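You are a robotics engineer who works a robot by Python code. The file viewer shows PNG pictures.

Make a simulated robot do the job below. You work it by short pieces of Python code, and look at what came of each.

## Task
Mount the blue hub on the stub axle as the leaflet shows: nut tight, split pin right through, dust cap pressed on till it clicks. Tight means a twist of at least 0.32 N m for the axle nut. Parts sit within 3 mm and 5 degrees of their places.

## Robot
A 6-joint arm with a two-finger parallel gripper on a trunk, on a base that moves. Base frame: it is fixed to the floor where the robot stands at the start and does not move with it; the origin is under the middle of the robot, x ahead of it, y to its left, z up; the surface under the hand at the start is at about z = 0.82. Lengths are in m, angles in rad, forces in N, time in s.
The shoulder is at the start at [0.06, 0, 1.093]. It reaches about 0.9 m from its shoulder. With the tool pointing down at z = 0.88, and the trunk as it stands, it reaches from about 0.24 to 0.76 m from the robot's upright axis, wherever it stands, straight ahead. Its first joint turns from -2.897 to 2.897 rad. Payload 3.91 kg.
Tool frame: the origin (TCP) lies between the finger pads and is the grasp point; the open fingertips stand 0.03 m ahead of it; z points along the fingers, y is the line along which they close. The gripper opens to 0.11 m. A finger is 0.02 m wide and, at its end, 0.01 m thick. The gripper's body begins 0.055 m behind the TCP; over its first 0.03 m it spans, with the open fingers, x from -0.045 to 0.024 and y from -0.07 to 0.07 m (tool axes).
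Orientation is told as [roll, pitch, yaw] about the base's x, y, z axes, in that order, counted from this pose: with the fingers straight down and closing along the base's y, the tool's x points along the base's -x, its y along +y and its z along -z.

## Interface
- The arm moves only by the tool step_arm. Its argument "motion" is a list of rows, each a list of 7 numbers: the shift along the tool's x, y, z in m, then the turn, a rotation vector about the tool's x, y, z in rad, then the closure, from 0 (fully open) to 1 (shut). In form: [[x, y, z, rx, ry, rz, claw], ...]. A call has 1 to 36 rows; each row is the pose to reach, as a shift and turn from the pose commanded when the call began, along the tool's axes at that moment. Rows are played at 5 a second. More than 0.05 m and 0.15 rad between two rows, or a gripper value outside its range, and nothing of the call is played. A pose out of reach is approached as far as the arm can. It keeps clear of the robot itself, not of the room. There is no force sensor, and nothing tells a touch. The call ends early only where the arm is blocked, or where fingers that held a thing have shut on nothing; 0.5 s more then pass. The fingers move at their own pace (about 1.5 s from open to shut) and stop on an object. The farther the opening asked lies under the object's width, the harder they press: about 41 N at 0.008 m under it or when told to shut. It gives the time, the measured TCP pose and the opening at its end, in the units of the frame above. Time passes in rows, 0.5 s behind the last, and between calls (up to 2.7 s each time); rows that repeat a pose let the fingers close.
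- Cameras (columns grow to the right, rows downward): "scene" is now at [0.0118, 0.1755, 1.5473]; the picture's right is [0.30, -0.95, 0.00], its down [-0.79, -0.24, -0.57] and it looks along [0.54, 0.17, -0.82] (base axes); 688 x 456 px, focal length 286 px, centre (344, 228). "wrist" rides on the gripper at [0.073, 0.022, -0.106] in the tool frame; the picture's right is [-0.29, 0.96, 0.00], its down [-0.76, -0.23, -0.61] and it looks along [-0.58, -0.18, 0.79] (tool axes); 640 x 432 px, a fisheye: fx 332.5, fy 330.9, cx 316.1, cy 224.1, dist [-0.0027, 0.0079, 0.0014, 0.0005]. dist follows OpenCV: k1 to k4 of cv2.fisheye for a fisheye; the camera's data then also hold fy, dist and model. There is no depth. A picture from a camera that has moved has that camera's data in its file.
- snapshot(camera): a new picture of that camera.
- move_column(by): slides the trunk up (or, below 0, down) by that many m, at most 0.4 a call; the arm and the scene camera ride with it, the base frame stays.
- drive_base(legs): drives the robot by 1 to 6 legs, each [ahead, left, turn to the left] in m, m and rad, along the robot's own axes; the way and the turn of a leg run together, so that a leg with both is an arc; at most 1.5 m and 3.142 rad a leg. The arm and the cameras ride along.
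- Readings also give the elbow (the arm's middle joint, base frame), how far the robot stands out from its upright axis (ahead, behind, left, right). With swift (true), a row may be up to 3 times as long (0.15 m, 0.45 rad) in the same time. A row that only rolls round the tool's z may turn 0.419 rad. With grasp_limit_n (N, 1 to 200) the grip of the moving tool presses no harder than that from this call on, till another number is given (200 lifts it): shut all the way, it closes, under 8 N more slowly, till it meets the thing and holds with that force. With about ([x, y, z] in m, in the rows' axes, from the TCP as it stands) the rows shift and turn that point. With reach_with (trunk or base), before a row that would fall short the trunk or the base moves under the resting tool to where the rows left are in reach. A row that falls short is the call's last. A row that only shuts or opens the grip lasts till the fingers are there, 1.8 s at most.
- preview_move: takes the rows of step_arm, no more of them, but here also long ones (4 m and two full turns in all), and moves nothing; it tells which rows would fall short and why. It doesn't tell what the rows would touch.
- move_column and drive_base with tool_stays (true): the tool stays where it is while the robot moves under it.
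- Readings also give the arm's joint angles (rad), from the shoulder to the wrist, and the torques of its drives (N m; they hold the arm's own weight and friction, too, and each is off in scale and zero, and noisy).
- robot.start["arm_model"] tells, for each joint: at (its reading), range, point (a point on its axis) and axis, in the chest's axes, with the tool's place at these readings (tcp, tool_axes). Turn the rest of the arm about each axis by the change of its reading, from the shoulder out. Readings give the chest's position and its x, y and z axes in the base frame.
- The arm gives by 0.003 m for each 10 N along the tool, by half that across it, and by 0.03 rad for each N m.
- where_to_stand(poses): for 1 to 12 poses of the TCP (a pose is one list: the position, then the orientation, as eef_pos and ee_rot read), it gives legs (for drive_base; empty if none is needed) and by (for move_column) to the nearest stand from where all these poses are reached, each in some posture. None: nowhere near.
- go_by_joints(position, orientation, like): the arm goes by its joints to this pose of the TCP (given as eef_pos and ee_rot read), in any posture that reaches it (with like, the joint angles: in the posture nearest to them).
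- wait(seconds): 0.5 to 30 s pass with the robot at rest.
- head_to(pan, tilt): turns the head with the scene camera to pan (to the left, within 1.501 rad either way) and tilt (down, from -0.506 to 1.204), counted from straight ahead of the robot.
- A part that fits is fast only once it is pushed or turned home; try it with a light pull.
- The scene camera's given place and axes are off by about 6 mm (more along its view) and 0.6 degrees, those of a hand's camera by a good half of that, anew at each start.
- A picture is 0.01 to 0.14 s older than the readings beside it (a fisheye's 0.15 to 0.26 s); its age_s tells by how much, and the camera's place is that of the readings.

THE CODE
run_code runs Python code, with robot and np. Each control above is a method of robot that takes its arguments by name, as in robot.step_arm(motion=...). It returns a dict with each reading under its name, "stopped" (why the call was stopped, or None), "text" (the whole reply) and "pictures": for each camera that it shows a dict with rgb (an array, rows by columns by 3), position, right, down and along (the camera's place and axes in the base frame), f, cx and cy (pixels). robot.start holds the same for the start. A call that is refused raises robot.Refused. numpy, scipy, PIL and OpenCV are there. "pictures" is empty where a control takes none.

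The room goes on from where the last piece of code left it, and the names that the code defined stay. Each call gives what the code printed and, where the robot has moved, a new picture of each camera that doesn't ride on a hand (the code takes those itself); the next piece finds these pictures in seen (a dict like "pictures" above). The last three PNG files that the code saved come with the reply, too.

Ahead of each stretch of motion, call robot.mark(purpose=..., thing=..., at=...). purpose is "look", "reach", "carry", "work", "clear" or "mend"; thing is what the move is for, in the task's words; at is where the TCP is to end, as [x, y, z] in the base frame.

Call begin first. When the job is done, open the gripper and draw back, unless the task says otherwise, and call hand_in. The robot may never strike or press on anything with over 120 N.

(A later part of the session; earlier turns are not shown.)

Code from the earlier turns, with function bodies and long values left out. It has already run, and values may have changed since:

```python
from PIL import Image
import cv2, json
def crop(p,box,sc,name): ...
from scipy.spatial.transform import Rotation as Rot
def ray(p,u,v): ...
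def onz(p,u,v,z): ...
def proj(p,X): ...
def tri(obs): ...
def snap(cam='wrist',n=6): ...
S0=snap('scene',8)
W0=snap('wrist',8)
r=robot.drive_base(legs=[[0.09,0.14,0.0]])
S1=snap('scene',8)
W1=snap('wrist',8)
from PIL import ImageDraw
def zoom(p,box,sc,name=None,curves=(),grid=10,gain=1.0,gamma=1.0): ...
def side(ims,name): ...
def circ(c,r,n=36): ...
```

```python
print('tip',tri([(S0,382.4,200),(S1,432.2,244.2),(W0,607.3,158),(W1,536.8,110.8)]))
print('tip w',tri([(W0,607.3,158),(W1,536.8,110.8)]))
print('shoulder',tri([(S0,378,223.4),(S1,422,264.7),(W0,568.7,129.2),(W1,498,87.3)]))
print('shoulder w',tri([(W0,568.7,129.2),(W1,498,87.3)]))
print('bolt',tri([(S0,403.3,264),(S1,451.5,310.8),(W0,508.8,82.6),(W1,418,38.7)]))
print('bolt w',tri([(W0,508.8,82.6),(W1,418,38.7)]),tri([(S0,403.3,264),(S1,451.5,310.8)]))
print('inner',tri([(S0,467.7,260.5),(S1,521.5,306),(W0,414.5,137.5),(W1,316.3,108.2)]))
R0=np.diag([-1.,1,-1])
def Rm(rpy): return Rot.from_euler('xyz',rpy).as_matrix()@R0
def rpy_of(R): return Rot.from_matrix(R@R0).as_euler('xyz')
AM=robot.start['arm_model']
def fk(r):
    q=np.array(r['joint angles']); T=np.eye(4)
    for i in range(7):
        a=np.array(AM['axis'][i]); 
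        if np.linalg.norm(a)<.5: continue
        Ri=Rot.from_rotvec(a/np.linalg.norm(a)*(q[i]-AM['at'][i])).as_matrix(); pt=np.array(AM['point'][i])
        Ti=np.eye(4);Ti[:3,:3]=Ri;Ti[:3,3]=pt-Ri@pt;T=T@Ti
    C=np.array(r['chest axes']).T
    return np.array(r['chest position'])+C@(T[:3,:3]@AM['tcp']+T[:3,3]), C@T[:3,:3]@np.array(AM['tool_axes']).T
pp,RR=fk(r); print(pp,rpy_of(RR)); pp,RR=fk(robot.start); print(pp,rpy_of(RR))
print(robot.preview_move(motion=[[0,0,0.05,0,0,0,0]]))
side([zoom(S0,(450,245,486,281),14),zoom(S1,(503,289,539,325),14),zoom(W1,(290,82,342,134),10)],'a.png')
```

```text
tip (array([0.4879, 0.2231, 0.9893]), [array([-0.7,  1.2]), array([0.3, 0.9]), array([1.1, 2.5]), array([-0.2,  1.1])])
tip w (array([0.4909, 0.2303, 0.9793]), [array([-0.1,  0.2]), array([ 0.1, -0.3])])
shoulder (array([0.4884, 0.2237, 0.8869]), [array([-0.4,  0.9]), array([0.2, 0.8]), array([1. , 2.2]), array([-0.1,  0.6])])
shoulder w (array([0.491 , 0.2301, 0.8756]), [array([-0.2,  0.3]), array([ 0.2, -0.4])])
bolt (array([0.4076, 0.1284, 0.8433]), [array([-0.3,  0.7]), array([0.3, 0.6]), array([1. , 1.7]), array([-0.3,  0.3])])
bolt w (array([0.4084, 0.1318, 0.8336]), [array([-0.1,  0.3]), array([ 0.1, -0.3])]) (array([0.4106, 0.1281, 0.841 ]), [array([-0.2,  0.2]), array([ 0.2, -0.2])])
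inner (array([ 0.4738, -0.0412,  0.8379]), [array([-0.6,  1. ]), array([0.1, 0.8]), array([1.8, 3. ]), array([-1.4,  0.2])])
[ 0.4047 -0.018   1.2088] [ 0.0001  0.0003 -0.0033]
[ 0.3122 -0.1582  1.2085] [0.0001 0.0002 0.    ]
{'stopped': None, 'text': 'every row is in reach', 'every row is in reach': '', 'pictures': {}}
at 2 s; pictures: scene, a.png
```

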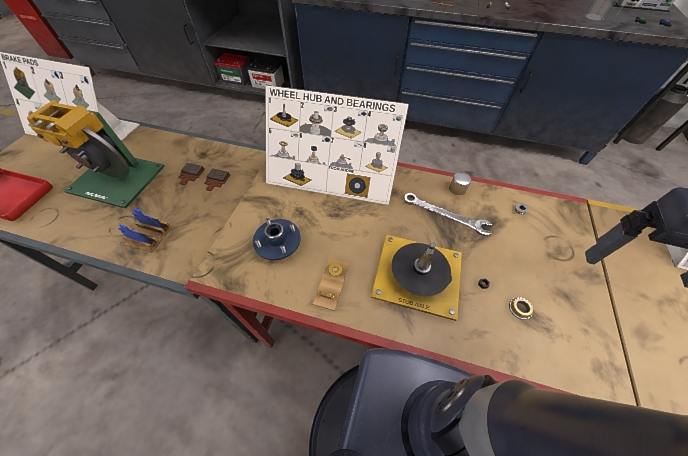

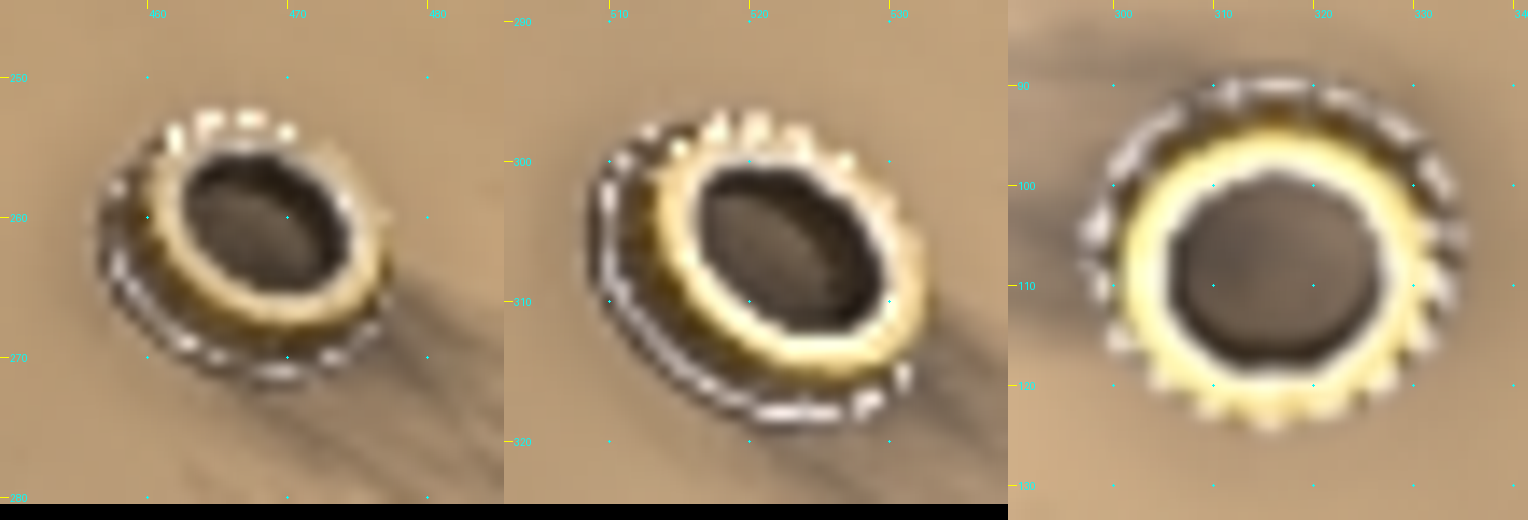

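```python
CMD=dict(p=np.array([0.4046,-0.0181,1.2089]),R=Rm([0,0,-0.0033]),c=0.0)
LOG=[]
def cl(op): return float(np.clip(1-op/0.11,0,1))
def plan(wps,v=0.2,w=0.6,blend=0.04,minrows=2):
    # wps: list of (pos, R or None, claw or None)
    P=[CMD['p']];Rs=[CMD['R']];Cs=[CMD['c']]
    for p_,R_,c_ in wps:
        P.append(P[-1] if p_ is None else np.array(p_,float));Rs.append(Rs[-1] if R_ is None else R_);Cs.append(Cs[-1] if c_ is None else c_)
    n=len(P)-1
    rv=[Rot.from_matrix(Rs[i].T@Rs[i+1]).as_rotvec() for i in range(n)]
    L=[np.linalg.norm(P[i+1]-P[i]) for i in range(n)]
    def at(s):
        i=min(int(s),n-1);f=s-i
        pos=P[i]+(P[i+1]-P[i])*f
        for k in range(1,n):
            if L[k-1]<1e-6 or L[k]<1e-6: continue
            a=min(blend/L[k-1],.5);b=min(blend/L[k],.5)
            if k-a<s<k+b:
                t=(s-(k-a))/a*.5 if s<k else .5+(s-k)/b*.5
                A=P[k]-(P[k]-P[k-1])*a;B=P[k]+(P[k+1]-P[k])*b
                pos=(1-t)**2*A+2*t*(1-t)*P[k]+t*t*B
        return pos,Rs[i]@Rot.from_rotvec(rv[i]*f).as_matrix(),Cs[i]+(Cs[i+1]-Cs[i])*f
    ss=np.linspace(0,n,200*n+1);Q=[at(s) for s in ss]
    dt=[max(np.linalg.norm(Q[i+1][0]-Q[i][0])/v,np.linalg.norm(Rot.from_matrix(Q[i][1].T@Q[i+1][1]).as_rotvec())/w,1e-7) for i in range(len(Q)-1)]
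    T=np.r_[0,np.cumsum(dt)]
    N=max(minrows,int(np.ceil(T[-1]/0.2)))
    while True:
        k=np.arange(N); wt=np.minimum(1,np.minimum((k+1)/2.5,(N-k)/3.0))
        if wt.max()/wt.sum()*T[-1]<=0.2001: break
        N+=1
    tt=np.cumsum(wt)/wt.sum()*T[-1]
    return [at(np.interp(t,T,ss)) for t in tt]
def torows(Q):
    return [[*(CMD['R'].T@(p_-CMD['p'])).tolist(),*Rot.from_matrix(CMD['R'].T@R_).as_rotvec().tolist(),float(np.clip(c_,0,1))] for p_,R_,c_ in Q]
def play(Q,quiet=False,**kw):
    global last
    for i in range(0,len(Q),36):
        q=Q[i:i+36]
        r=robot.step_arm(motion=torows(q),**kw)
        CMD.update(p=q[-1][0],R=q[-1][1],c=q[-1][2]); last=r
        LOG.append((dict(CMD),{k:v for k,v in r.items() if k!='pictures'}))
        if r['stopped']: print('STOPPED',r['text']); break
    if not quiet: rep(r)
    return r
def rep(r):
    pf,Rf=fk(r)
    print('t',r['t'],'cmd',CMD['p'],rpy_of(CMD['R']),'\n  eef-cmd mm',np.round((np.array(r['eef_pos'])-CMD['p'])*1e3,1),'fk-cmd',np.round((pf-CMD['p'])*1e3,1),'rot',r['ee_rot'],'fkrot',rpy_of(Rf),'open',r['opening'],'\n  q',r['joint angles'],'tau',r['joint torques'],'chest',r['chest position'])
def go(wps,v=0.2,w=0.6,blend=0.04,minrows=2,**kw): return play(plan(wps,v,w,blend,minrows),**kw)
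def pre(wps,**kw):
    Q=plan(wps,**kw); Q=Q if len(Q)<=36 else [Q[int(i)] for i in np.linspace(0,len(Q)-1,36)]
    print(len(Q),robot.preview_move(motion=torows(Q))['text'])
def grip(c,**kw): return play([(CMD['p'],CMD['R'],c)],**kw)
VIEWS={}
def view(name,n=6):
    p=snap('wrist',n); p['r']={k:v for k,v in last.items() if k!='pictures'}; p['cmd']=dict(CMD); VIEWS[name]=p; return p
W0['r']=robot.start; W0['cmd']=dict(p=np.array([0.3125,-0.159,1.2088]),R=Rm([0,0,0]),c=0); W1['r']=r; W1['cmd']=dict(CMD); VIEWS['W0']=W0; VIEWS['W1']=W1
Rt=Rm([0,0.52,0])
tgt=np.array([0.474,-0.041,0.93])-Rt@[0,0,0.027]
pre([(tgt,Rt,cl(0.08))])
robot.mark(purpose='reach',thing='inner bearing',at=[0.487,-0.041,0.852])
r=go([(tgt,Rt,cl(0.08))]); print(r['pictures'].keys())
W2=view('W2'); zoom(W2,(0,0,640,432),2,'a.png',grid=50)
```

```text
9 every row is in reach
t 4.5 cmd [ 0.4874 -0.041   0.9534] [-0.    0.52 -0.  ] 
  eef-cmd mm [-1.3  0.2 -1.2] fk-cmd [ 1.   0.9 -1. ] rot [-0.001, 0.52, -0.001] fkrot [-0.0013  0.5198 -0.0019] open 0.0812 
  q [0.391, 0.785, 0.0, 1.492, -0.197, 1.354, -0.302] tau [0.95, -17.99, 0.05, -4.12, -0.23, 0.61, -0.09] chest [0.0943, 0.1419, 1.0928]
dict_keys([])
at 4 s; pictures: scene, a.png
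```

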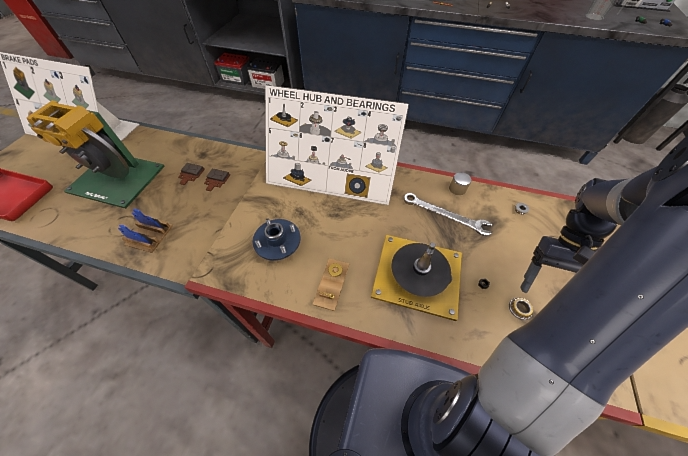

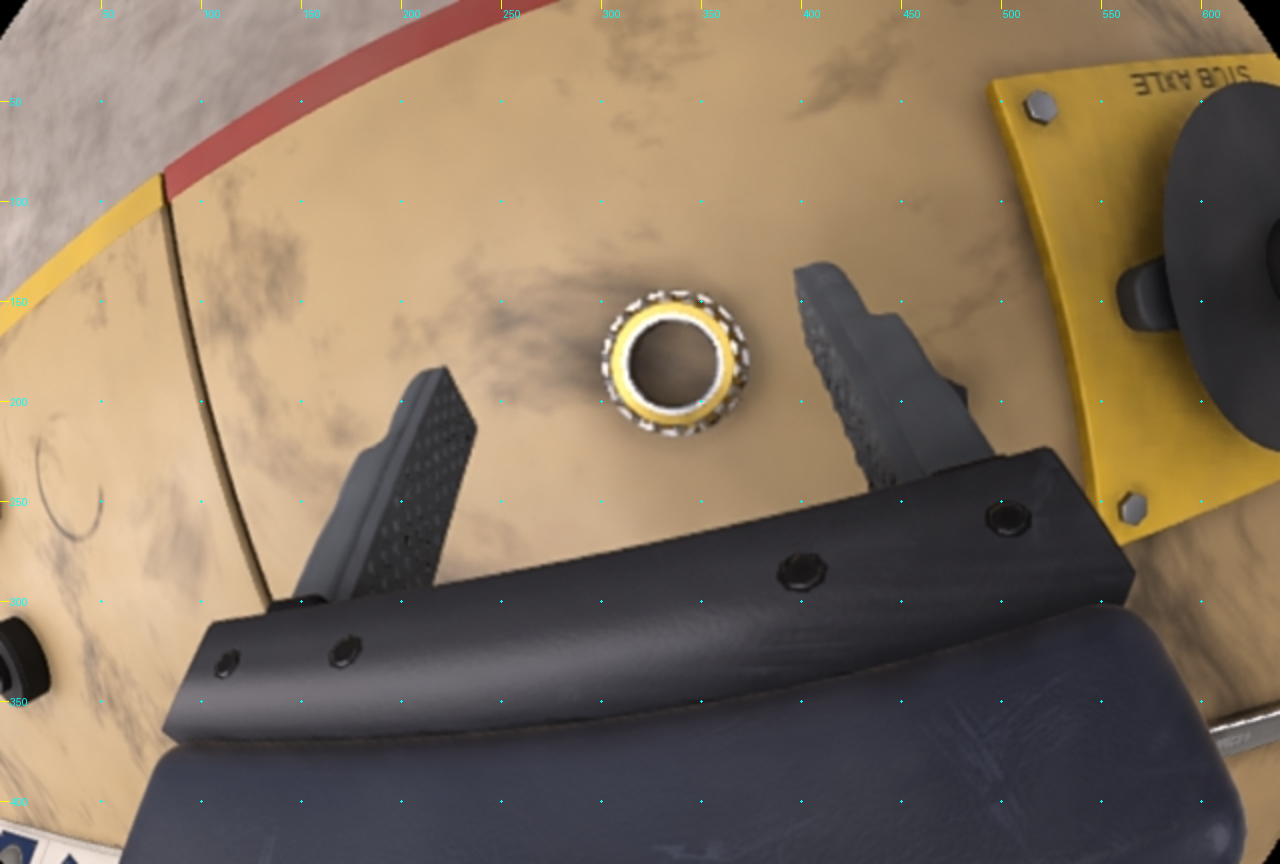

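```python
from scipy.optimize import least_squares
from scipy import ndimage as ndi
Mn_R=np.array([[-0.2895,0.9572,0],[-0.7595,-0.2297,-0.6086],[-0.5825,-0.1763,0.7935]]).T
U,_,Vt=np.linalg.svd(Mn_R);Mn_R=U@Vt
Mn_t=np.array([0.073,0.0221,-0.106])
def camR(p):
    U,_,Vt=np.linalg.svd(np.stack([p['right'],p['down'],p['along']],1));return U@Vt
def toolpose(p):
    Rc=camR(p)@Mn_R.T; pc=p['position']-Rc@Mn_t
    r=p['r']; pe=np.array(r['eef_pos']); Re=Rm(r['ee_rot']); pf,Rf=fk(r)
    return pc,Rc,pe,Re,pf,Rf
for k,p in VIEWS.items():
    pc,Rc,pe,Re,pf,Rf=toolpose(p); print(k,(pc-p['cmd']['p'])*1e3,(pe-p['cmd']['p'])*1e3,(pf-p['cmd']['p'])*1e3,rpy_of(Rc),rpy_of(Re),rpy_of(Rf))
def setpose(p,pos,R):
    q=dict(p);q['position']=pos;q['right'],q['down'],q['along']=R[:,0],R[:,1],R[:,2];return q
def ortho(p,z,x0,x1,y0,y1,res):
    xs=np.arange(x1,x0,-res);ys=np.arange(y1,y0,-res)
    X,Y=np.meshgrid(xs,ys,indexing='ij')
    uv=proj(p,np.stack([X.ravel(),Y.ravel(),np.full(X.size,z)],1)).astype(np.float32)
    return cv2.remap(p['rgb'],uv[:,0].reshape(X.shape),uv[:,1].reshape(X.shape),cv2.INTER_CUBIC),xs,ys
side([Image.fromarray(ortho(p,0.822,0.28,0.8,-0.3,0.15,0.001)[0]) for p in (W0,W1,W2,S1)],'a.png')
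side([zoom(W1,(170,180,230,240),10),zoom(W1,(410,115,470,175),10)],'b.png')
side([zoom(W2,(195,170,255,230),10),zoom(W2,(380,120,440,180),10)],'c.png')
```

```text
W0 [-1.1015  1.2949 -0.3   ] [ 0.5 -0.3 -0.4] [-0.3436  0.8252 -0.3048] [-0.  0. -0.] [0. 0. 0.] [0.0001 0.0002 0.    ]
W1 [-0.7386  0.3648  0.5751] [0.  0.4 0.3] [ 0.1439  0.0934 -0.1361] [-0.      0.0004 -0.0045] [ 0.     0.    -0.004] [ 0.0001  0.0003 -0.0033]
W2 [-0.4318  1.18   -1.3212] [-1.3158  0.2    -1.2311] [ 1.0044  0.8993 -0.9635] [ 0.0001  0.5227 -0.0025] [-0.001  0.52  -0.001] [-0.0013  0.5198 -0.0019]
at 4 s; pictures: a.png, b.png, c.png
```

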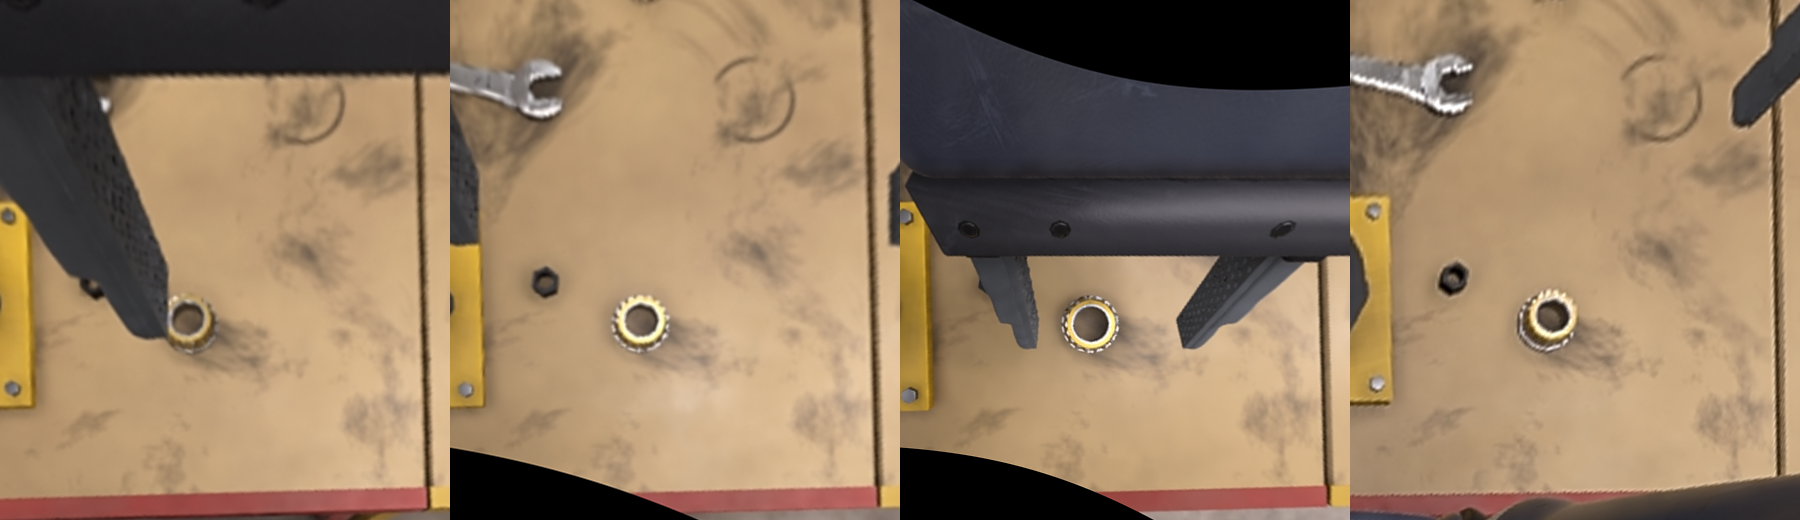

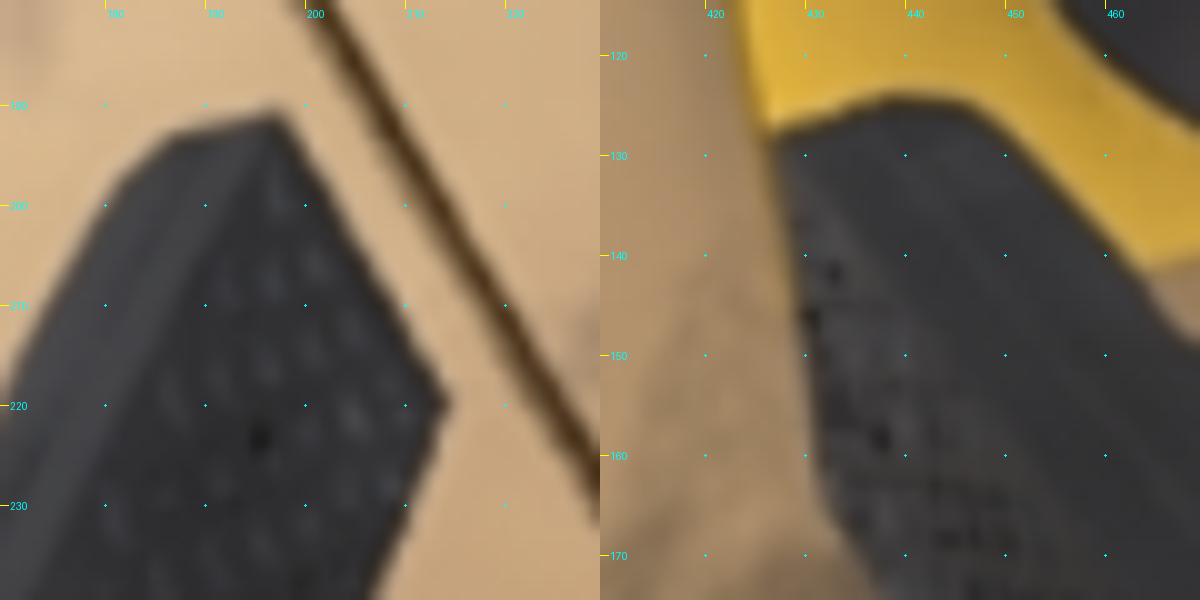

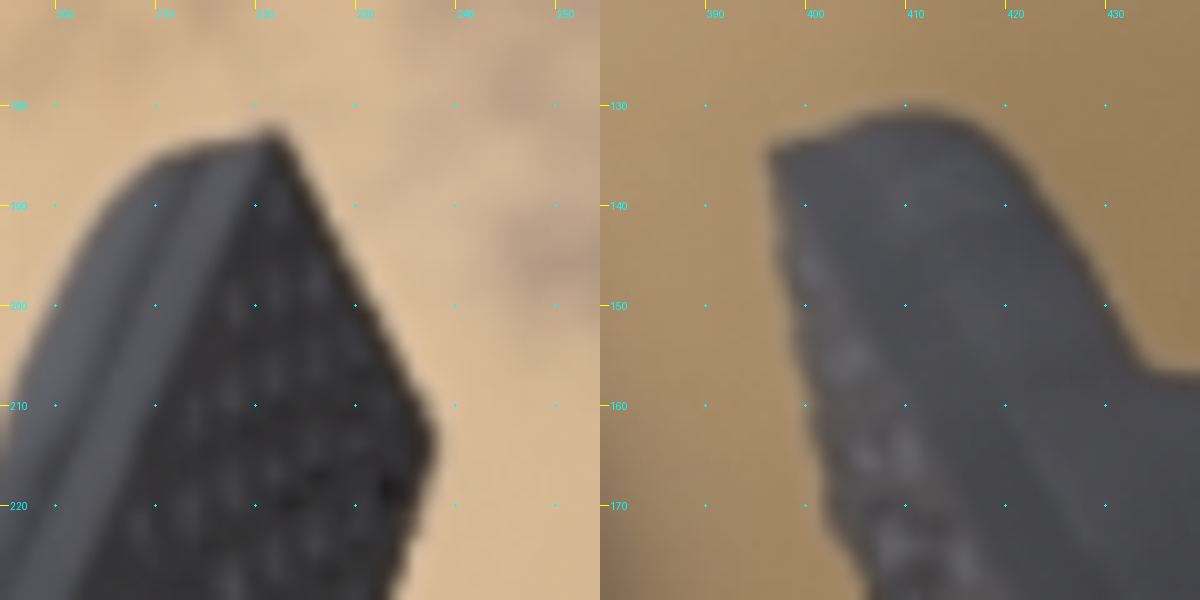

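```python
SV={'S0':S0,'S1':S1}
FING=[(0.1101,1,-1,197.2,190.2),(0.1101,-1,-1,214.6,220),(0.1101,1,1,426.0,127.8),(0.1101,-1,1,431.3,164.5),
      (0.0812,1,-1,222.2,181.8),(0.0812,-1,-1,238.4,213),(0.0812,1,1,396.0,134.2),(0.0812,-1,1,402.2,171)]
CAL=dict(wt=np.zeros(3),wr=np.zeros(3),st=np.zeros(3),sr=np.zeros(3),z=0.822,hw=0.01,zt=0.03,dv={})
def tool_of(p):
    pc,Rc,pe,Re,pf,Rf=toolpose(p)
    R=Rot.from_matrix([Rc,Re,Rf]).mean(weights=[1,1,3]).as_matrix()
    return (pc+pe)/2,R
def mount(C=None):
    C=C or CAL; return Mn_t+C['wt'],Rot.from_rotvec(C['wr']).as_matrix()@Mn_R
def toolc(k,C=None):
    C=C or CAL; p=VIEWS[k]
    if 'tp' not in p: p['tp']=tool_of(p)
    t,R=p['tp']; d=C['dv'].get(k,np.zeros(6)); return t+d[:3],Rot.from_rotvec(d[3:]).as_matrix()@R
def cam(k,C=None):
    C=C or CAL
    if k in SV:
        p=SV[k];R=camR(p);d=C['dv'].get(k,np.zeros(6))
        return setpose(p,p['position']+R@C['st']+d[:3],Rot.from_rotvec(d[3:]).as_matrix()@R@Rot.from_rotvec(C['sr']).as_matrix())
    t,R=toolc(k,C);mt,mR=mount(C);return setpose(VIEWS[k],t+R@mt,R@mR)
def tcam(k='W0',C=None):
    mt,mR=mount(C);return setpose(VIEWS[k],mt,mR)
EXCL=[(0.37,0.64,0.085,0.37),(0.43,0.53,-0.09,0.005),(0.49,0.55,0.02,0.08),(0.67,0.80,0.0,0.34),(0.32,0.49,0.39,0.50),(0.38,0.62,0.53,0.78),(0.66,1,0.33,0.85),(0.78,0.88,-0.11,-0.02),(0.8,1,0.08,0.2)]
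def prep(k,res=0.001):
    p=cam(k); im,xs,ys=ortho(p,CAL['z'],0.32,0.9,-0.265,0.79,res)
    f=im.astype(np.float32); g=f.mean(2)
    rg=f[...,0]/(f[...,1]+1); gb=f[...,1]/(f[...,2]+1)
    ok=(g>70)&(rg>1.04)&(rg<1.35)&(gb>1.05)&(gb<1.65)
    X,Y=np.meshgrid(xs,ys,indexing='ij')
    for a,b,c,d in EXCL: ok&=~((X>a)&(X<b)&(Y>c)&(Y<d))
    ok=ndi.binary_erosion(ok,iterations=4)
    l=np.log(f[...,0]+f[...,1]+1); okf=ok.astype(np.float32)
    hp=ndi.gaussian_filter(l,1.5)-ndi.gaussian_filter(l*okf,7)/(ndi.gaussian_filter(okf,7)+1e-6)
    return (hp*okf).astype(np.float32),ok,xs,ys,p
def match(keys,h=16,s=9):
    D={k:prep(k) for k in keys}; xs,ys=D[keys[0]][2:4]; TR=[]
    for i in range(h+s,len(xs)-h-s,22):
        for j in range(h+s,len(ys)-h-s,22):
            ks=[k for k in keys if D[k][1][i-h:i+h+1,j-h:j+h+1].all()]
            if len(ks)<2: continue
            X=np.array([xs[i],ys[j],CAL['z']])
            ks.sort(key=lambda k:np.linalg.norm(D[k][4]['position']-X)); k0=ks[0]
            t=D[k0][0][i-h:i+h+1,j-h:j+h+1]
            gy,gx=np.gradient(t); ev=np.linalg.eigvalsh([[np.mean(gx*gx),np.mean(gx*gy)],[np.mean(gx*gy),np.mean(gy*gy)]])
            if t.std()<0.008 or ev[0]<0.15*ev[1]: continue
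            ob=[(k0,*proj(D[k0][4],X)[0])]
            for k in ks[1:]:
                m=cv2.matchTemplate(D[k][0][i-h-s:i+h+s+1,j-h-s:j+h+s+1],t,cv2.TM_CCOEFF_NORMED)
                a,b=np.unravel_index(m.argmax(),m.shape)
                if m[a,b]<0.85 or min(a,b)==0 or max(a,b)==2*s: continue
                H=np.array([[m[a+1,b]+m[a-1,b]-2*m[a,b],(m[a+1,b+1]+m[a-1,b-1]-m[a+1,b-1]-m[a-1,b+1])/4],[0,m[a,b+1]+m[a,b-1]-2*m[a,b]]]);H[1,0]=H[0,1]
                dd=-np.linalg.solve(H,[(m[a+1,b]-m[a-1,b])/2,(m[a,b+1]-m[a,b-1])/2])
                if abs(dd).max()>1: continue
                ob.append((k,*proj(D[k][4],X-0.001*np.array([a+dd[0]-s,b+dd[1]-s,0]))[0]))
            if len(ob)>1: TR.append(ob)
    return TR
def rays(p,uv):
    uv=np.atleast_2d(uv)
    if p.get('model')=='fisheye':
        xd=(uv[:,0]-p['cx'])/p['f']; yd=(uv[:,1]-p['cy'])/p['fy']; td=np.hypot(xd,yd); th=td; k=p['dist']
        for i in range(8): th=td/(1+k[0]*th**2+k[1]*th**4+k[2]*th**6+k[3]*th**8)
        s=np.sin(th)/np.maximum(td,1e-9); c=np.stack([xd*s,yd*s,np.cos(th)],1)
    else: c=np.stack([(uv[:,0]-p['cx'])/p['f'],(uv[:,1]-p['cy'])/p['f'],np.ones(len(uv))],1)
    d=c@np.stack([p['right'],p['down'],p['along']]);return d/np.linalg.norm(d,axis=1)[:,None]
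PTS={}
def ba(TR,verbose=True):
    tracks=TR+list(PTS.values()); nT=len(TR)
    keys=sorted({o[0] for t in tracks for o in t})
    ti=np.array([i for i,t in enumerate(tracks) for o in t]);ki=np.array([keys.index(o[0]) for t in tracks for o in t]);uv=np.array([o[1:] for t in tracks for o in t])
    def unpack(x): return dict(wt=x[0:3],wr=x[3:6],st=x[6:9],sr=x[9:12],z=x[12],hw=x[13],zt=x[14],dv={k:x[15+6*i:21+6*i] for i,k in enumerate(keys)})
    F=np.array(FING)
    def res(x,full=False):
        C=unpack(x);O=np.zeros((len(uv),3));D=O.copy()
        for i,k in enumerate(keys):
            p=cam(k,C);m=ki==i;O[m]=p['position'];D[m]=rays(p,uv[m])
        dist=(O[:,2]-C['z'])/np.maximum(-D[:,2],.3)
        M=(np.eye(3)-D[:,:,None]*D[:,None,:])/dist[:,None,None]**2
        A=np.zeros((len(tracks),3,3));b=np.zeros((len(tracks),3));np.add.at(A,ti,M);np.add.at(b,ti,np.einsum('nij,nj->ni',M,O))
        A[:nT,2,2]+=1e7;b[:nT,2]+=1e7*C['z']
        X=np.linalg.solve(A,b[...,None])[...,0];E=X[ti]-O;E/=np.linalg.norm(E,axis=1)[:,None]
        e=(E-D)*320/0.4; n=np.linalg.norm(e,axis=1)+1e-9; er=e*(np.sqrt(2*np.log1p(n*n/2))/n)[:,None]
        fe=proj(tcam('W0',C),np.stack([F[:,1]*C['hw'],F[:,2]*F[:,0]/2,np.full(len(F),C['zt'])],1))-F[:,3:]
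        if full: return X,n*.4,fe
        pr=[C['wt']/.002,C['wr']/.004,C['st']/.005,C['sr']/.008,[(C['hw']-.01)/.001,(C['zt']-.03)/.0005]]
        for k in keys: pr+= [C['dv'][k][:3]/(.0005 if k in SV else .0004),C['dv'][k][3:]/(.0015 if k in SV else .0008)]
        return np.concatenate([er.ravel(),fe.ravel()/.7]+pr)
    x0=np.r_[CAL['wt'],CAL['wr'],CAL['st'],CAL['sr'],CAL['z'],CAL['hw'],CAL['zt'],np.concatenate([CAL['dv'].get(k,np.zeros(6)) for k in keys])]
    s=least_squares(res,x0,x_scale=1e-3,max_nfev=25)
    CAL.update(unpack(s.x)); sd=np.sqrt(np.diag(np.linalg.inv(s.jac.T@s.jac)))
    X,n,fe=res(s.x,True)
    if verbose:
        print('wt',CAL['wt']*1e3,sd[:3]*1e3,'wr',CAL['wr'],sd[3:6],'\nst',CAL['st'],'sr',CAL['sr'],'z',round(CAL['z'],4),round(sd[12],4),'hw,zt',round(CAL['hw'],4),round(CAL['zt'],4),'finger rms',fe.std().round(2))
        print({k:(int((ki==i).sum()),round(float(np.median(n[ki==i])),2)) for i,k in enumerate(keys)})
        for j,nm in enumerate(PTS): print(nm,X[nT+j],n[ti==nT+j].round(1))
    return X[nT:]
PTS['tip']=[('S0',382.4,200),('S1',432.2,244.2),('W0',607.3,158),('W1',536.8,110.8)]
PTS['sh']=[('S0',378,223.4),('S1',422,264.7),('W0',568.7,129.2),('W1',498,87.3)]
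PTS['bolt']=[('S0',403.3,264),('S1',451.5,310.8),('W0',508.8,82.6),('W1',418,38.7)]
PTS['inner']=[('S0',468.4,260.3),('S1',523,306.3),('W1',316.2,108.6),('W2',336.2,181.3)]
import time;t0=time.time()
for it in range(2):
    TR=match(['S0','S1','W0','W1','W2']); print(len(TR),time.time()-t0); ba(TR)
print(CAL['dv'])
zoom(W2,(290,135,385,228),10,'a.png')
```

```text
151 0.7141218185424805
wt [-3.3237  1.1963  3.0495] [0.3007 0.2403 0.5291] wr [-0.0007  0.0004  0.0001] [0.0011 0.0015 0.0016] 
st [-0.0017  0.0003  0.0089] sr [-0.0055 -0.003  -0.0091] z 0.8186 0.0008 hw,zt 0.0095 0.0294 finger rms 0.47
{'S0': (134, 0.05), 'S1': (146, 0.04), 'W0': (107, 0.06), 'W1': (117, 0.06), 'W2': (33, 0.07)}
tip [0.4919 0.2279 0.9807] [0.3 0.2 0.1 0.1]
sh [0.4921 0.2281 0.8777] [0.  0.1 0.2 0.1]
bolt [0.411  0.1317 0.8346] [0.2 0.2 0.2 0.1]
inner [ 0.4778 -0.0382  0.8349] [0.1 0.2 0.3 0.1]
165 1.7844111919403076
wt [-3.3244  1.1923  3.048 ] [0.2984 0.237  0.5341] wr [-0.0008  0.0004  0.0001] [0.0011 0.0014 0.0017] 
st [-0.0018 -0.0002  0.0088] sr [-0.0063 -0.0032 -0.0094] z 0.8186 0.0008 hw,zt 0.0095 0.0294 finger rms 0.48
{'S0': (169, 0.05), 'S1': (162, 0.04), 'W0': (108, 0.06), 'W1': (134, 0.06), 'W2': (35, 0.07)}
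tip [0.492  0.228  0.9805] [0.3 0.2 0.1 0.1]
sh [0.4922 0.2282 0.8775] [0.  0.1 0.2 0.1]
bolt [0.411  0.1317 0.8345] [0.1 0.2 0.1 0.1]
inner [ 0.4778 -0.0382  0.8348] [0.1 0.2 0.3 0.1]
{'S0': array([ 0.    ,  0.0001,  0.0001, -0.    , -0.    ,  0.0002]), 'S1': array([ 0.    , -0.0001, -0.0002, -0.0001,  0.0002,  0.0001]), 'W0': array([-0.0001,  0.0004,  0.0003,  0.0005, -0.0004,  0.0002]), 'W1': array([-0.0005, -0.0003, -0.0002, -0.0004,  0.0007, -0.0001]), 'W2': array([ 0.0005, -0.0001, -0.    , -0.0002, -0.0002,  0.0001])}
at 4 s; pictures: a.png
```

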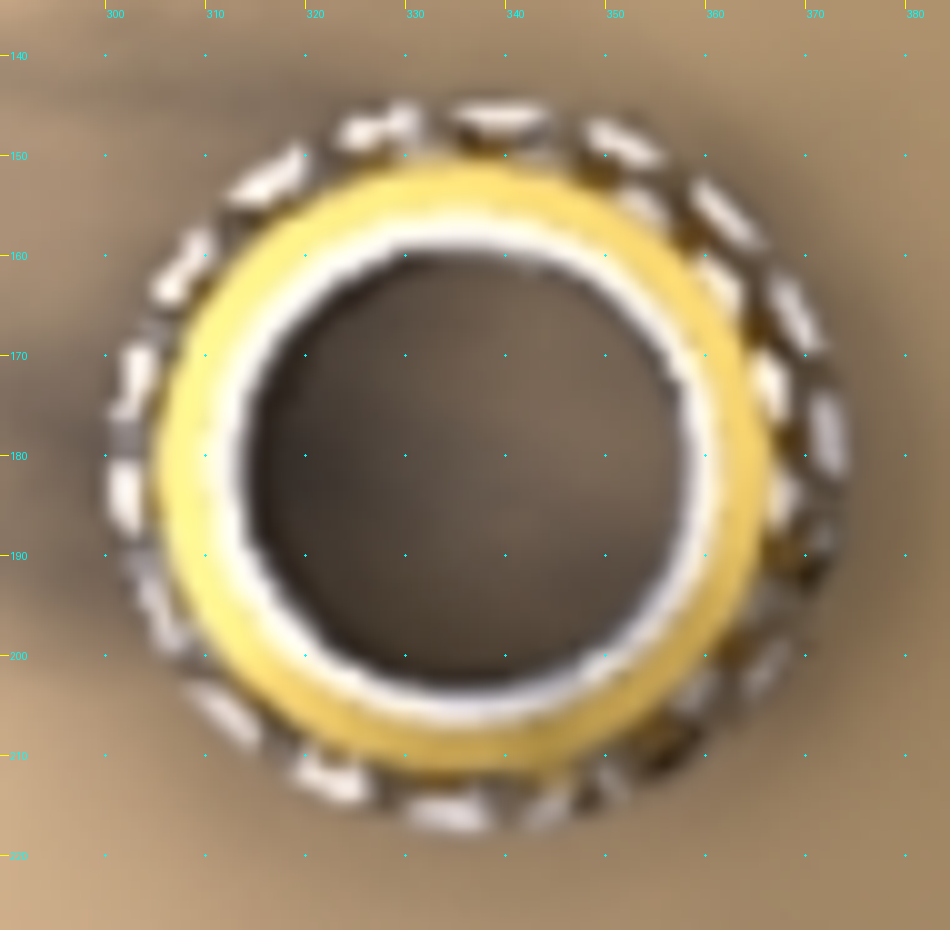

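```python
robot.mark(purpose='reach',thing='inner bearing',at=[0.4866,-0.0386,0.8522])
go([([0.4866,-0.0386,0.8522],Rt,cl(0.07))],v=0.12)
W3=view('W3')
grip(1.0,grasp_limit_n=25)
W4=view('W4')
side([zoom(W3,(180,90,460,300),3),zoom(W4,(180,90,460,300),3)],'a.png')
```

```text
t 6.1 cmd [ 0.4866 -0.0386  0.8522] [-0.    0.52 -0.  ] 
  eef-cmd mm [-2.5 -0.7 -1.4] fk-cmd [ 0.1 -0.1 -0.7] rot [0.001, 0.519, -0.002] fkrot [ 0.0017  0.5197 -0.002 ] open 0.0706 
  q [0.391, 1.0, 0.0, 1.489, -0.208, 1.147, -0.258] tau [-0.02, -17.33, 0.04, -2.87, -0.06, 0.0, -0.12] chest [0.0944, 0.1419, 1.0929]
t 8.9 cmd [ 0.4866 -0.0386  0.8522] [-0.    0.52 -0.  ] 
  eef-cmd mm [-2.4 -0.7 -1.4] fk-cmd [-0.2 -0.2 -1. ] rot [0.001, 0.521, -0.004] fkrot [ 0.002   0.5225 -0.0032] open 0.0 
  q [0.391, 1.002, 0.0, 1.487, -0.208, 1.15, -0.257] tau [-0.4, -18.23, -0.06, -3.94, 0.13, 0.2, -0.02] chest [0.0942, 0.1418, 1.0929]
at 9 s; pictures: scene, a.png
```

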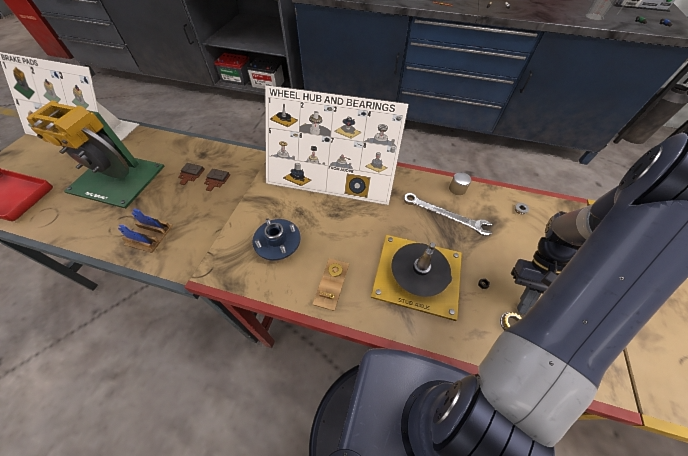

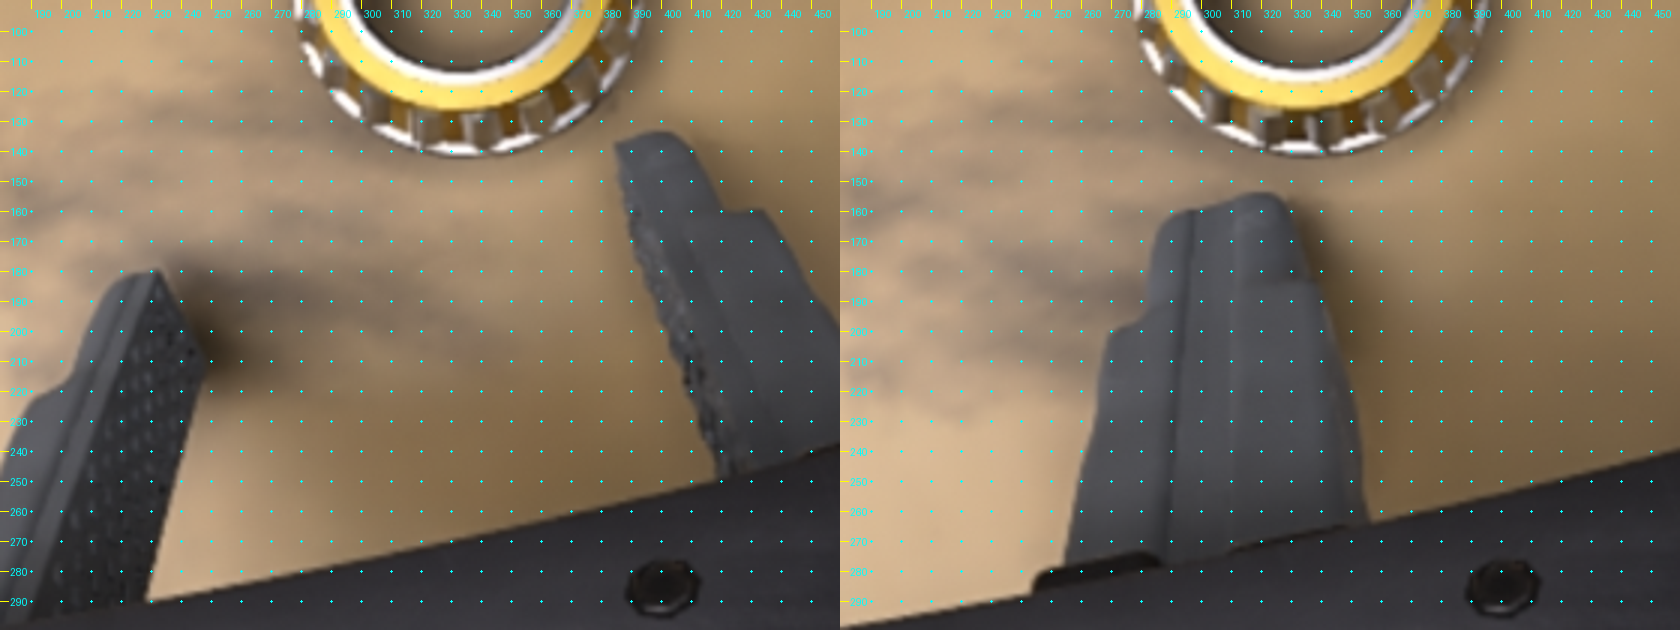

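```python
S2=snap('scene',6); SV['S2']=S2
side([zoom(cam('W3'),(150,0,520,300),2.4,curves=[circ([0.4778,-0.0382,0.822],0.028)],grid=20),zoom(cam('W4'),(150,0,520,300),2.4,grid=20)],'a.png')
side([Image.fromarray(ortho(cam(k),0.819,0.36,0.58,-0.14,0.08,0.0005)[0]) for k in ('W1','W2','W3','S2')],'b.png')
side([zoom(S1,(465,260,565,350),8),zoom(S2,(465,260,565,350),8)],'c.png')
for c,r_ in LOG[-2:]: print(r_['text'])
```

```text
t: 6.1
eef_pos: [0.4841, -0.0393, 0.8508]
ee_rot: [0.001, 0.519, -0.002]
opening: 0.0706
joint angles: [0.391, 1.0, 0.0, 1.489, -0.208, 1.147, -0.258]
joint torques: [-0.02, -17.33, 0.04, -2.87, -0.06, 0.0, -0.12]
elbow: [0.4208, 0.0303, 1.3149]
joints allow a turn about the tool's z of: [3.142, -2.618]
trunk travel left (down, up): [-0.533, 0.057]
robot x, y, heading: [0.094, 0.1418, 0.002]
stands out: [0.556, 0.296, 0.296, 0.296]
chest position: [0.0944, 0.1419, 1.0929]
chest axes: [[1.0, -0.0032, -0.0008], [0.0032, 1.0, 0.0], [0.0008, 0.0, 1.0]]
head pan, tilt: [0.302, 0.965]
t: 8.9
eef_pos: [0.4842, -0.0393, 0.8508]
ee_rot: [0.001, 0.521, -0.004]
opening: 0.0
joint angles: [0.391, 1.002, 0.0, 1.487, -0.208, 1.15, -0.257]
joint torques: [-0.4, -18.23, -0.06, -3.94, 0.13, 0.2, -0.02]
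elbow: [0.423, 0.0293, 1.3152]
joints allow a turn about the tool's z of: [3.142, -2.618]
trunk travel left (down, up): [-0.533, 0.057]
robot x, y, heading: [0.0939, 0.1418, 0.002]
stands out: [0.556, 0.296, 0.296, 0.296]
chest position: [0.0942, 0.1418, 1.0929]
chest axes: [[1.0, -0.0033, -0.0007], [0.0033, 1.0, 0.0001], [0.0007, -0.0001, 1.0]]
head pan, tilt: [0.302, 0.965]
at 9 s; pictures: a.png, b.png, c.png
```

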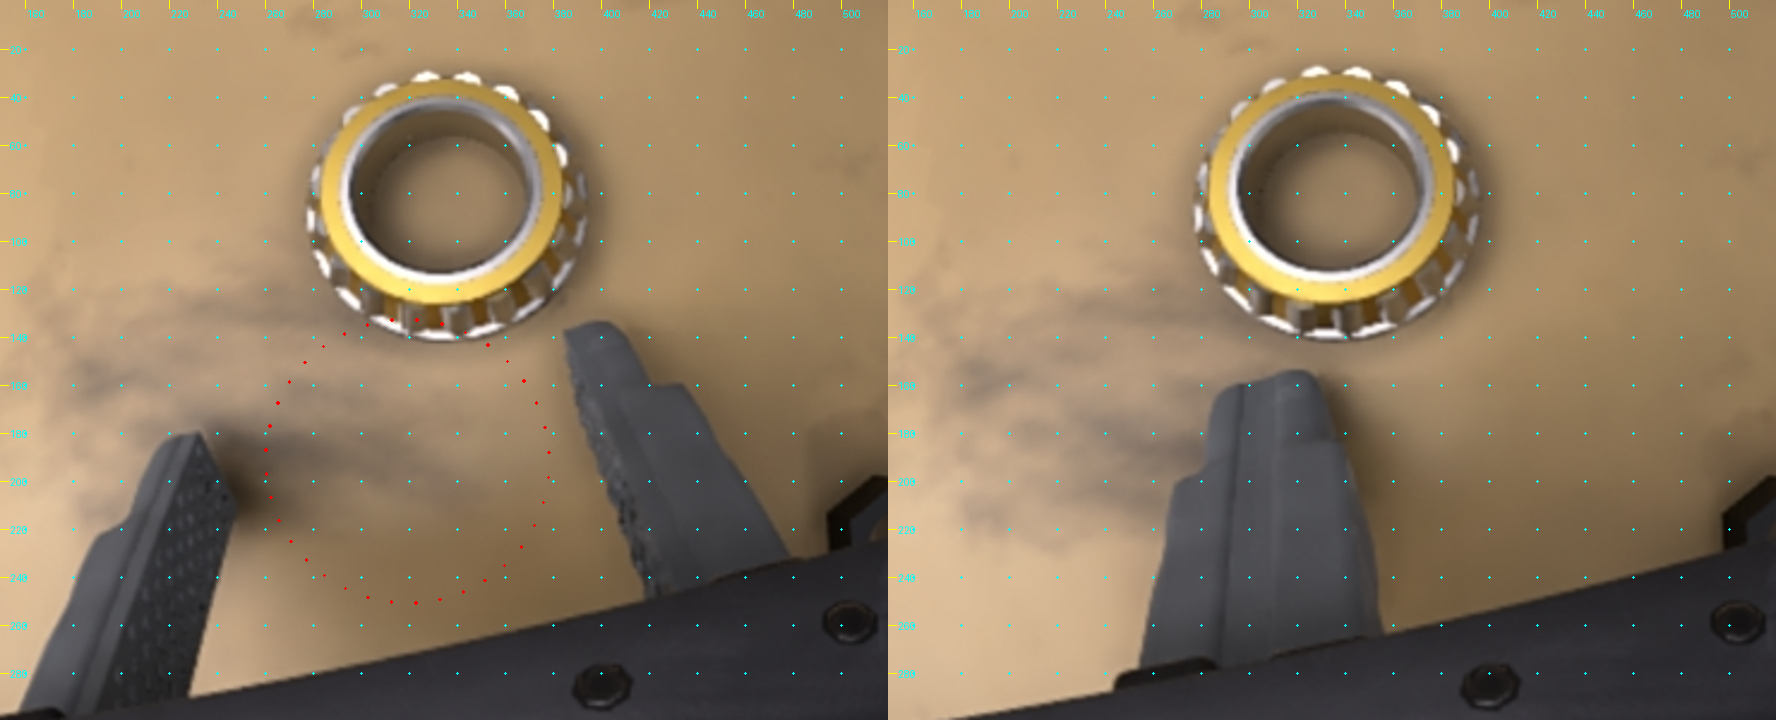

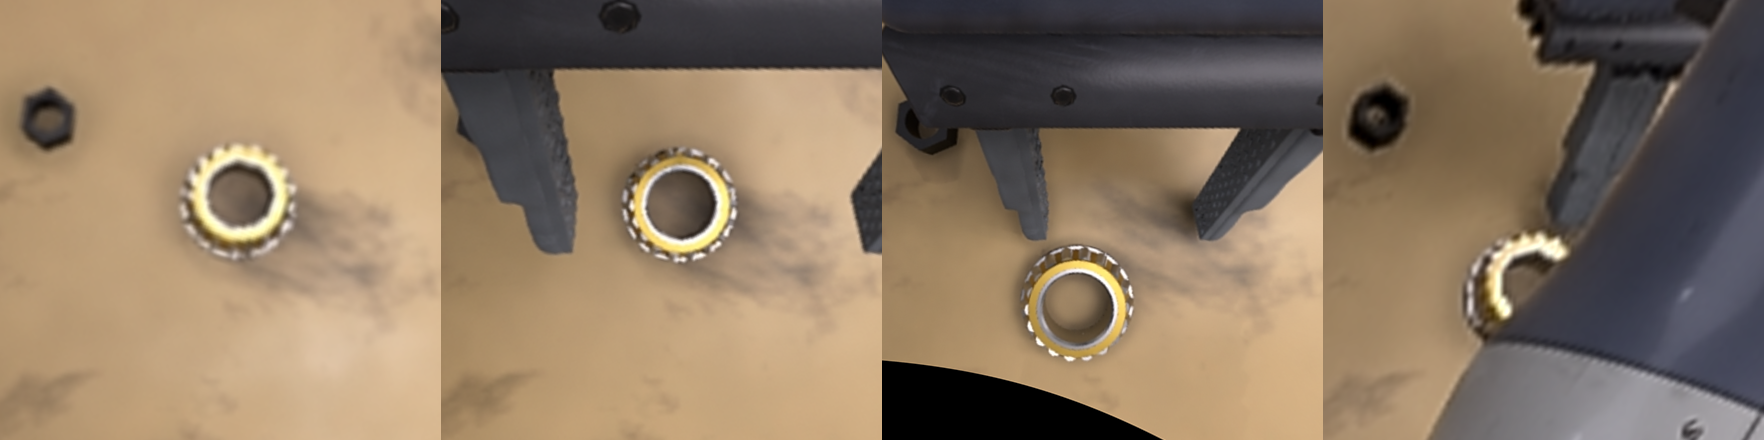

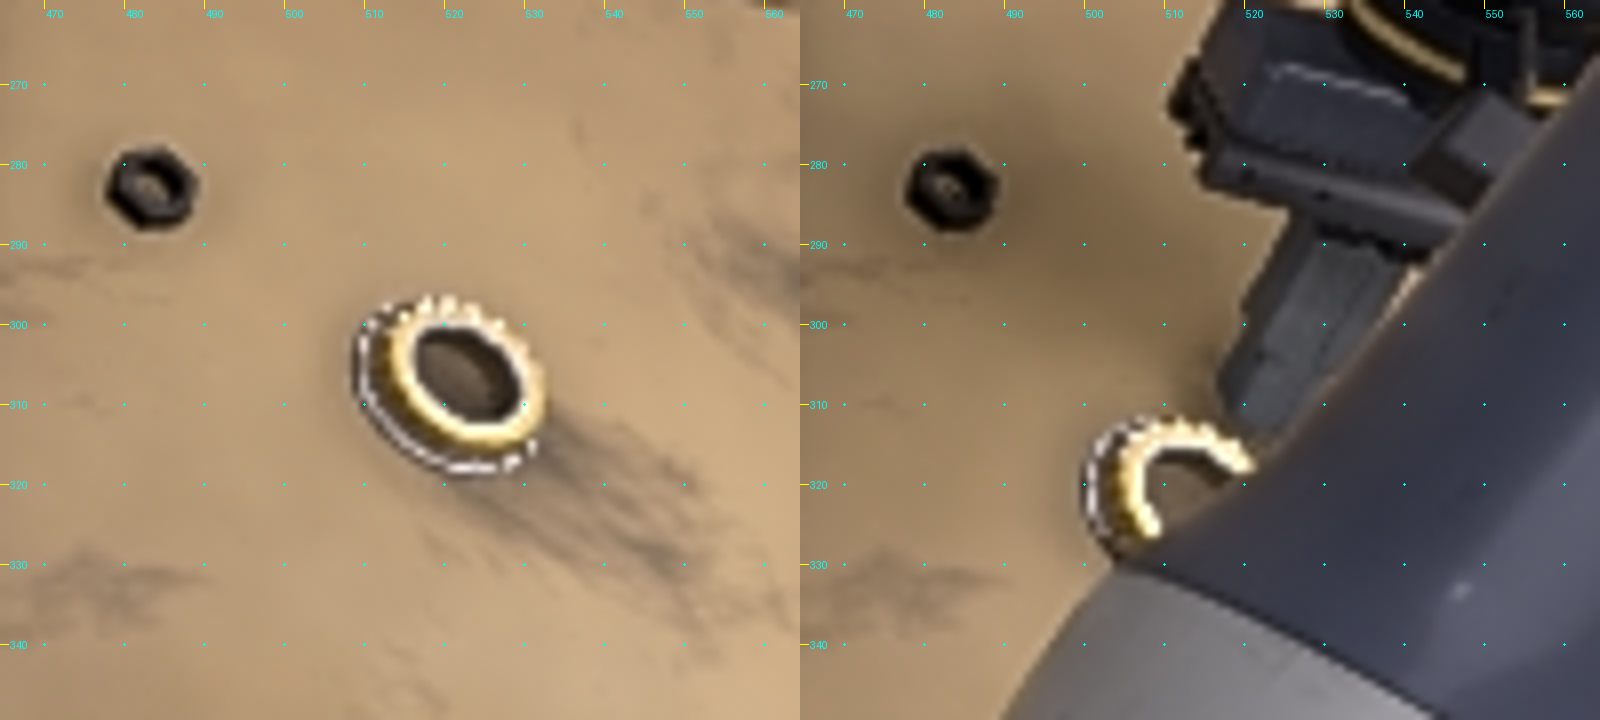

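```python
TR=match(['S0','S1','W0','W1','W2','W3','W4']); ba(TR)
b=onz(cam('W4'),333.9,78.3,0.835); print(b, toolc('W4')[0])
tg=np.array([b[0]+0.0064+0.001+0.0012,b[1],0.8518])
robot.mark(purpose='mend',thing='inner bearing',at=tg.tolist())
Q=plan([(CMD['p']+[0,0.004,0.028],Rt,None),(tg+[0,0,0.028],Rt,None),(tg,Rt,None)],v=0.045,blend=0.02)
play([(a,b_,cl(0.08)) for a,b_,c in Q])
W5=view('W5')
zoom(cam('W5'),(180,90,460,300),4,'a.png',curves=[circ([b[0],b[1],0.822],0.028)],grid=20)
```

```text
wt [-3.3917  1.0753  2.747 ] [0.2731 0.2046 0.5186] wr [-0.0013  0.0014 -0.0005] [0.001  0.0011 0.0015] 
st [-0.0025 -0.0006  0.0076] sr [-0.0072 -0.0039 -0.0093] z 0.8178 0.0006 hw,zt 0.0095 0.0292 finger rms 0.5
{'S0': (168, 0.05), 'S1': (161, 0.05), 'W0': (107, 0.08), 'W1': (134, 0.07), 'W2': (35, 0.09), 'W3': (28, 0.16), 'W4': (30, 0.14)}
tip [0.4919 0.2289 0.98  ] [0.2 0.1 0.1 0.1]
sh [0.4919 0.2292 0.8768] [0.  0.1 0.2 0.1]
bolt [0.4105 0.1325 0.8337] [0.1 0.2 0.1 0.1]
inner [ 0.4776 -0.0379  0.8338] [0.1 0.2 0.3 0.1]
[ 0.432  -0.0173  0.835 ] [ 0.4847 -0.0392  0.8504]
t 11.8 cmd [ 0.4406 -0.0173  0.8518] [0.   0.52 0.  ] 
  eef-cmd mm [-0.7 -0.   0. ] fk-cmd [ 1.6  0.7 -0.3] rot [0.001, 0.526, -0.002] fkrot [-0.0003  0.5224 -0.0032] open 0.0794 
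  q [0.382, 0.934, 0.0, 1.67, -0.218, 1.038, -0.223] tau [0.26, -17.76, 0.04, -2.76, -0.11, 0.5, -0.08] chest [0.0944, 0.1419, 1.0928]
at 12 s; pictures: scene, a.png
```

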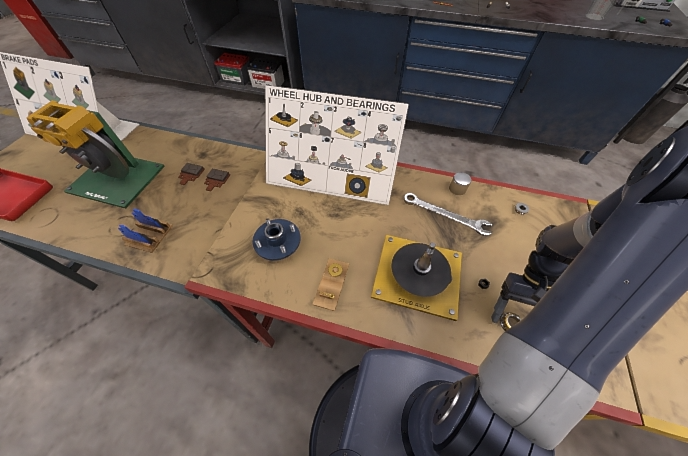

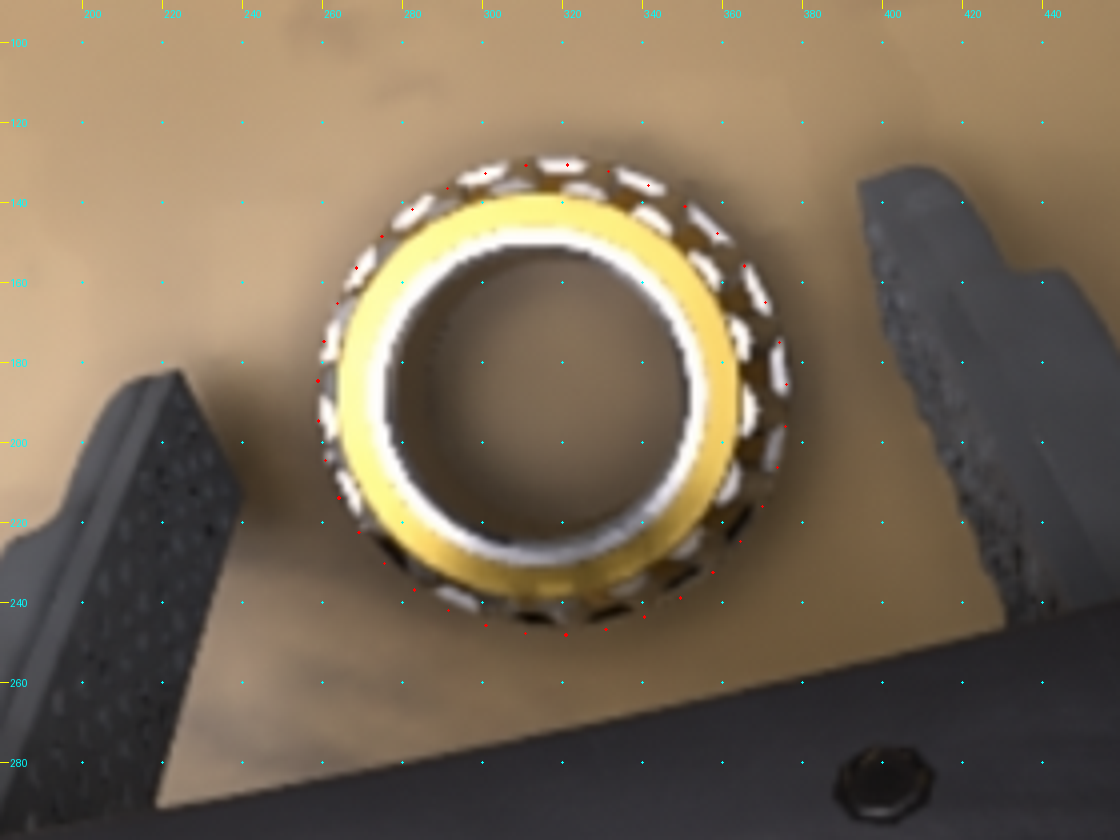

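```python
tg=CMD['p']+[-0.002,0,-0.0015]
robot.mark(purpose='reach',thing='inner bearing',at=tg.tolist())
play([(tg,Rt,cl(0.072)),(tg,Rt,1.0)],grasp_limit_n=25)
W6=view('W6')
zoom(cam('W6'),(180,90,460,300),4,'a.png',curves=[circ([b[0],b[1],0.822],0.028)],grid=20)
```

```text
t 13.5 cmd [ 0.4386 -0.0173  0.8503] [0.   0.52 0.  ] 
  eef-cmd mm [ 0.1 -0.1  0.8] fk-cmd [0.1 0.4 1.2] rot [0.0, 0.522, -0.003] fkrot [ 0.001   0.5215 -0.0023] open 0.0553 
  q [0.386, 0.93, 0.0, 1.681, -0.22, 1.03, -0.225] tau [0.7, -17.16, 0.06, -2.0, 0.1, 0.42, -0.08] chest [0.0943, 0.1419, 1.0928]
at 13 s; pictures: scene, a.png
```

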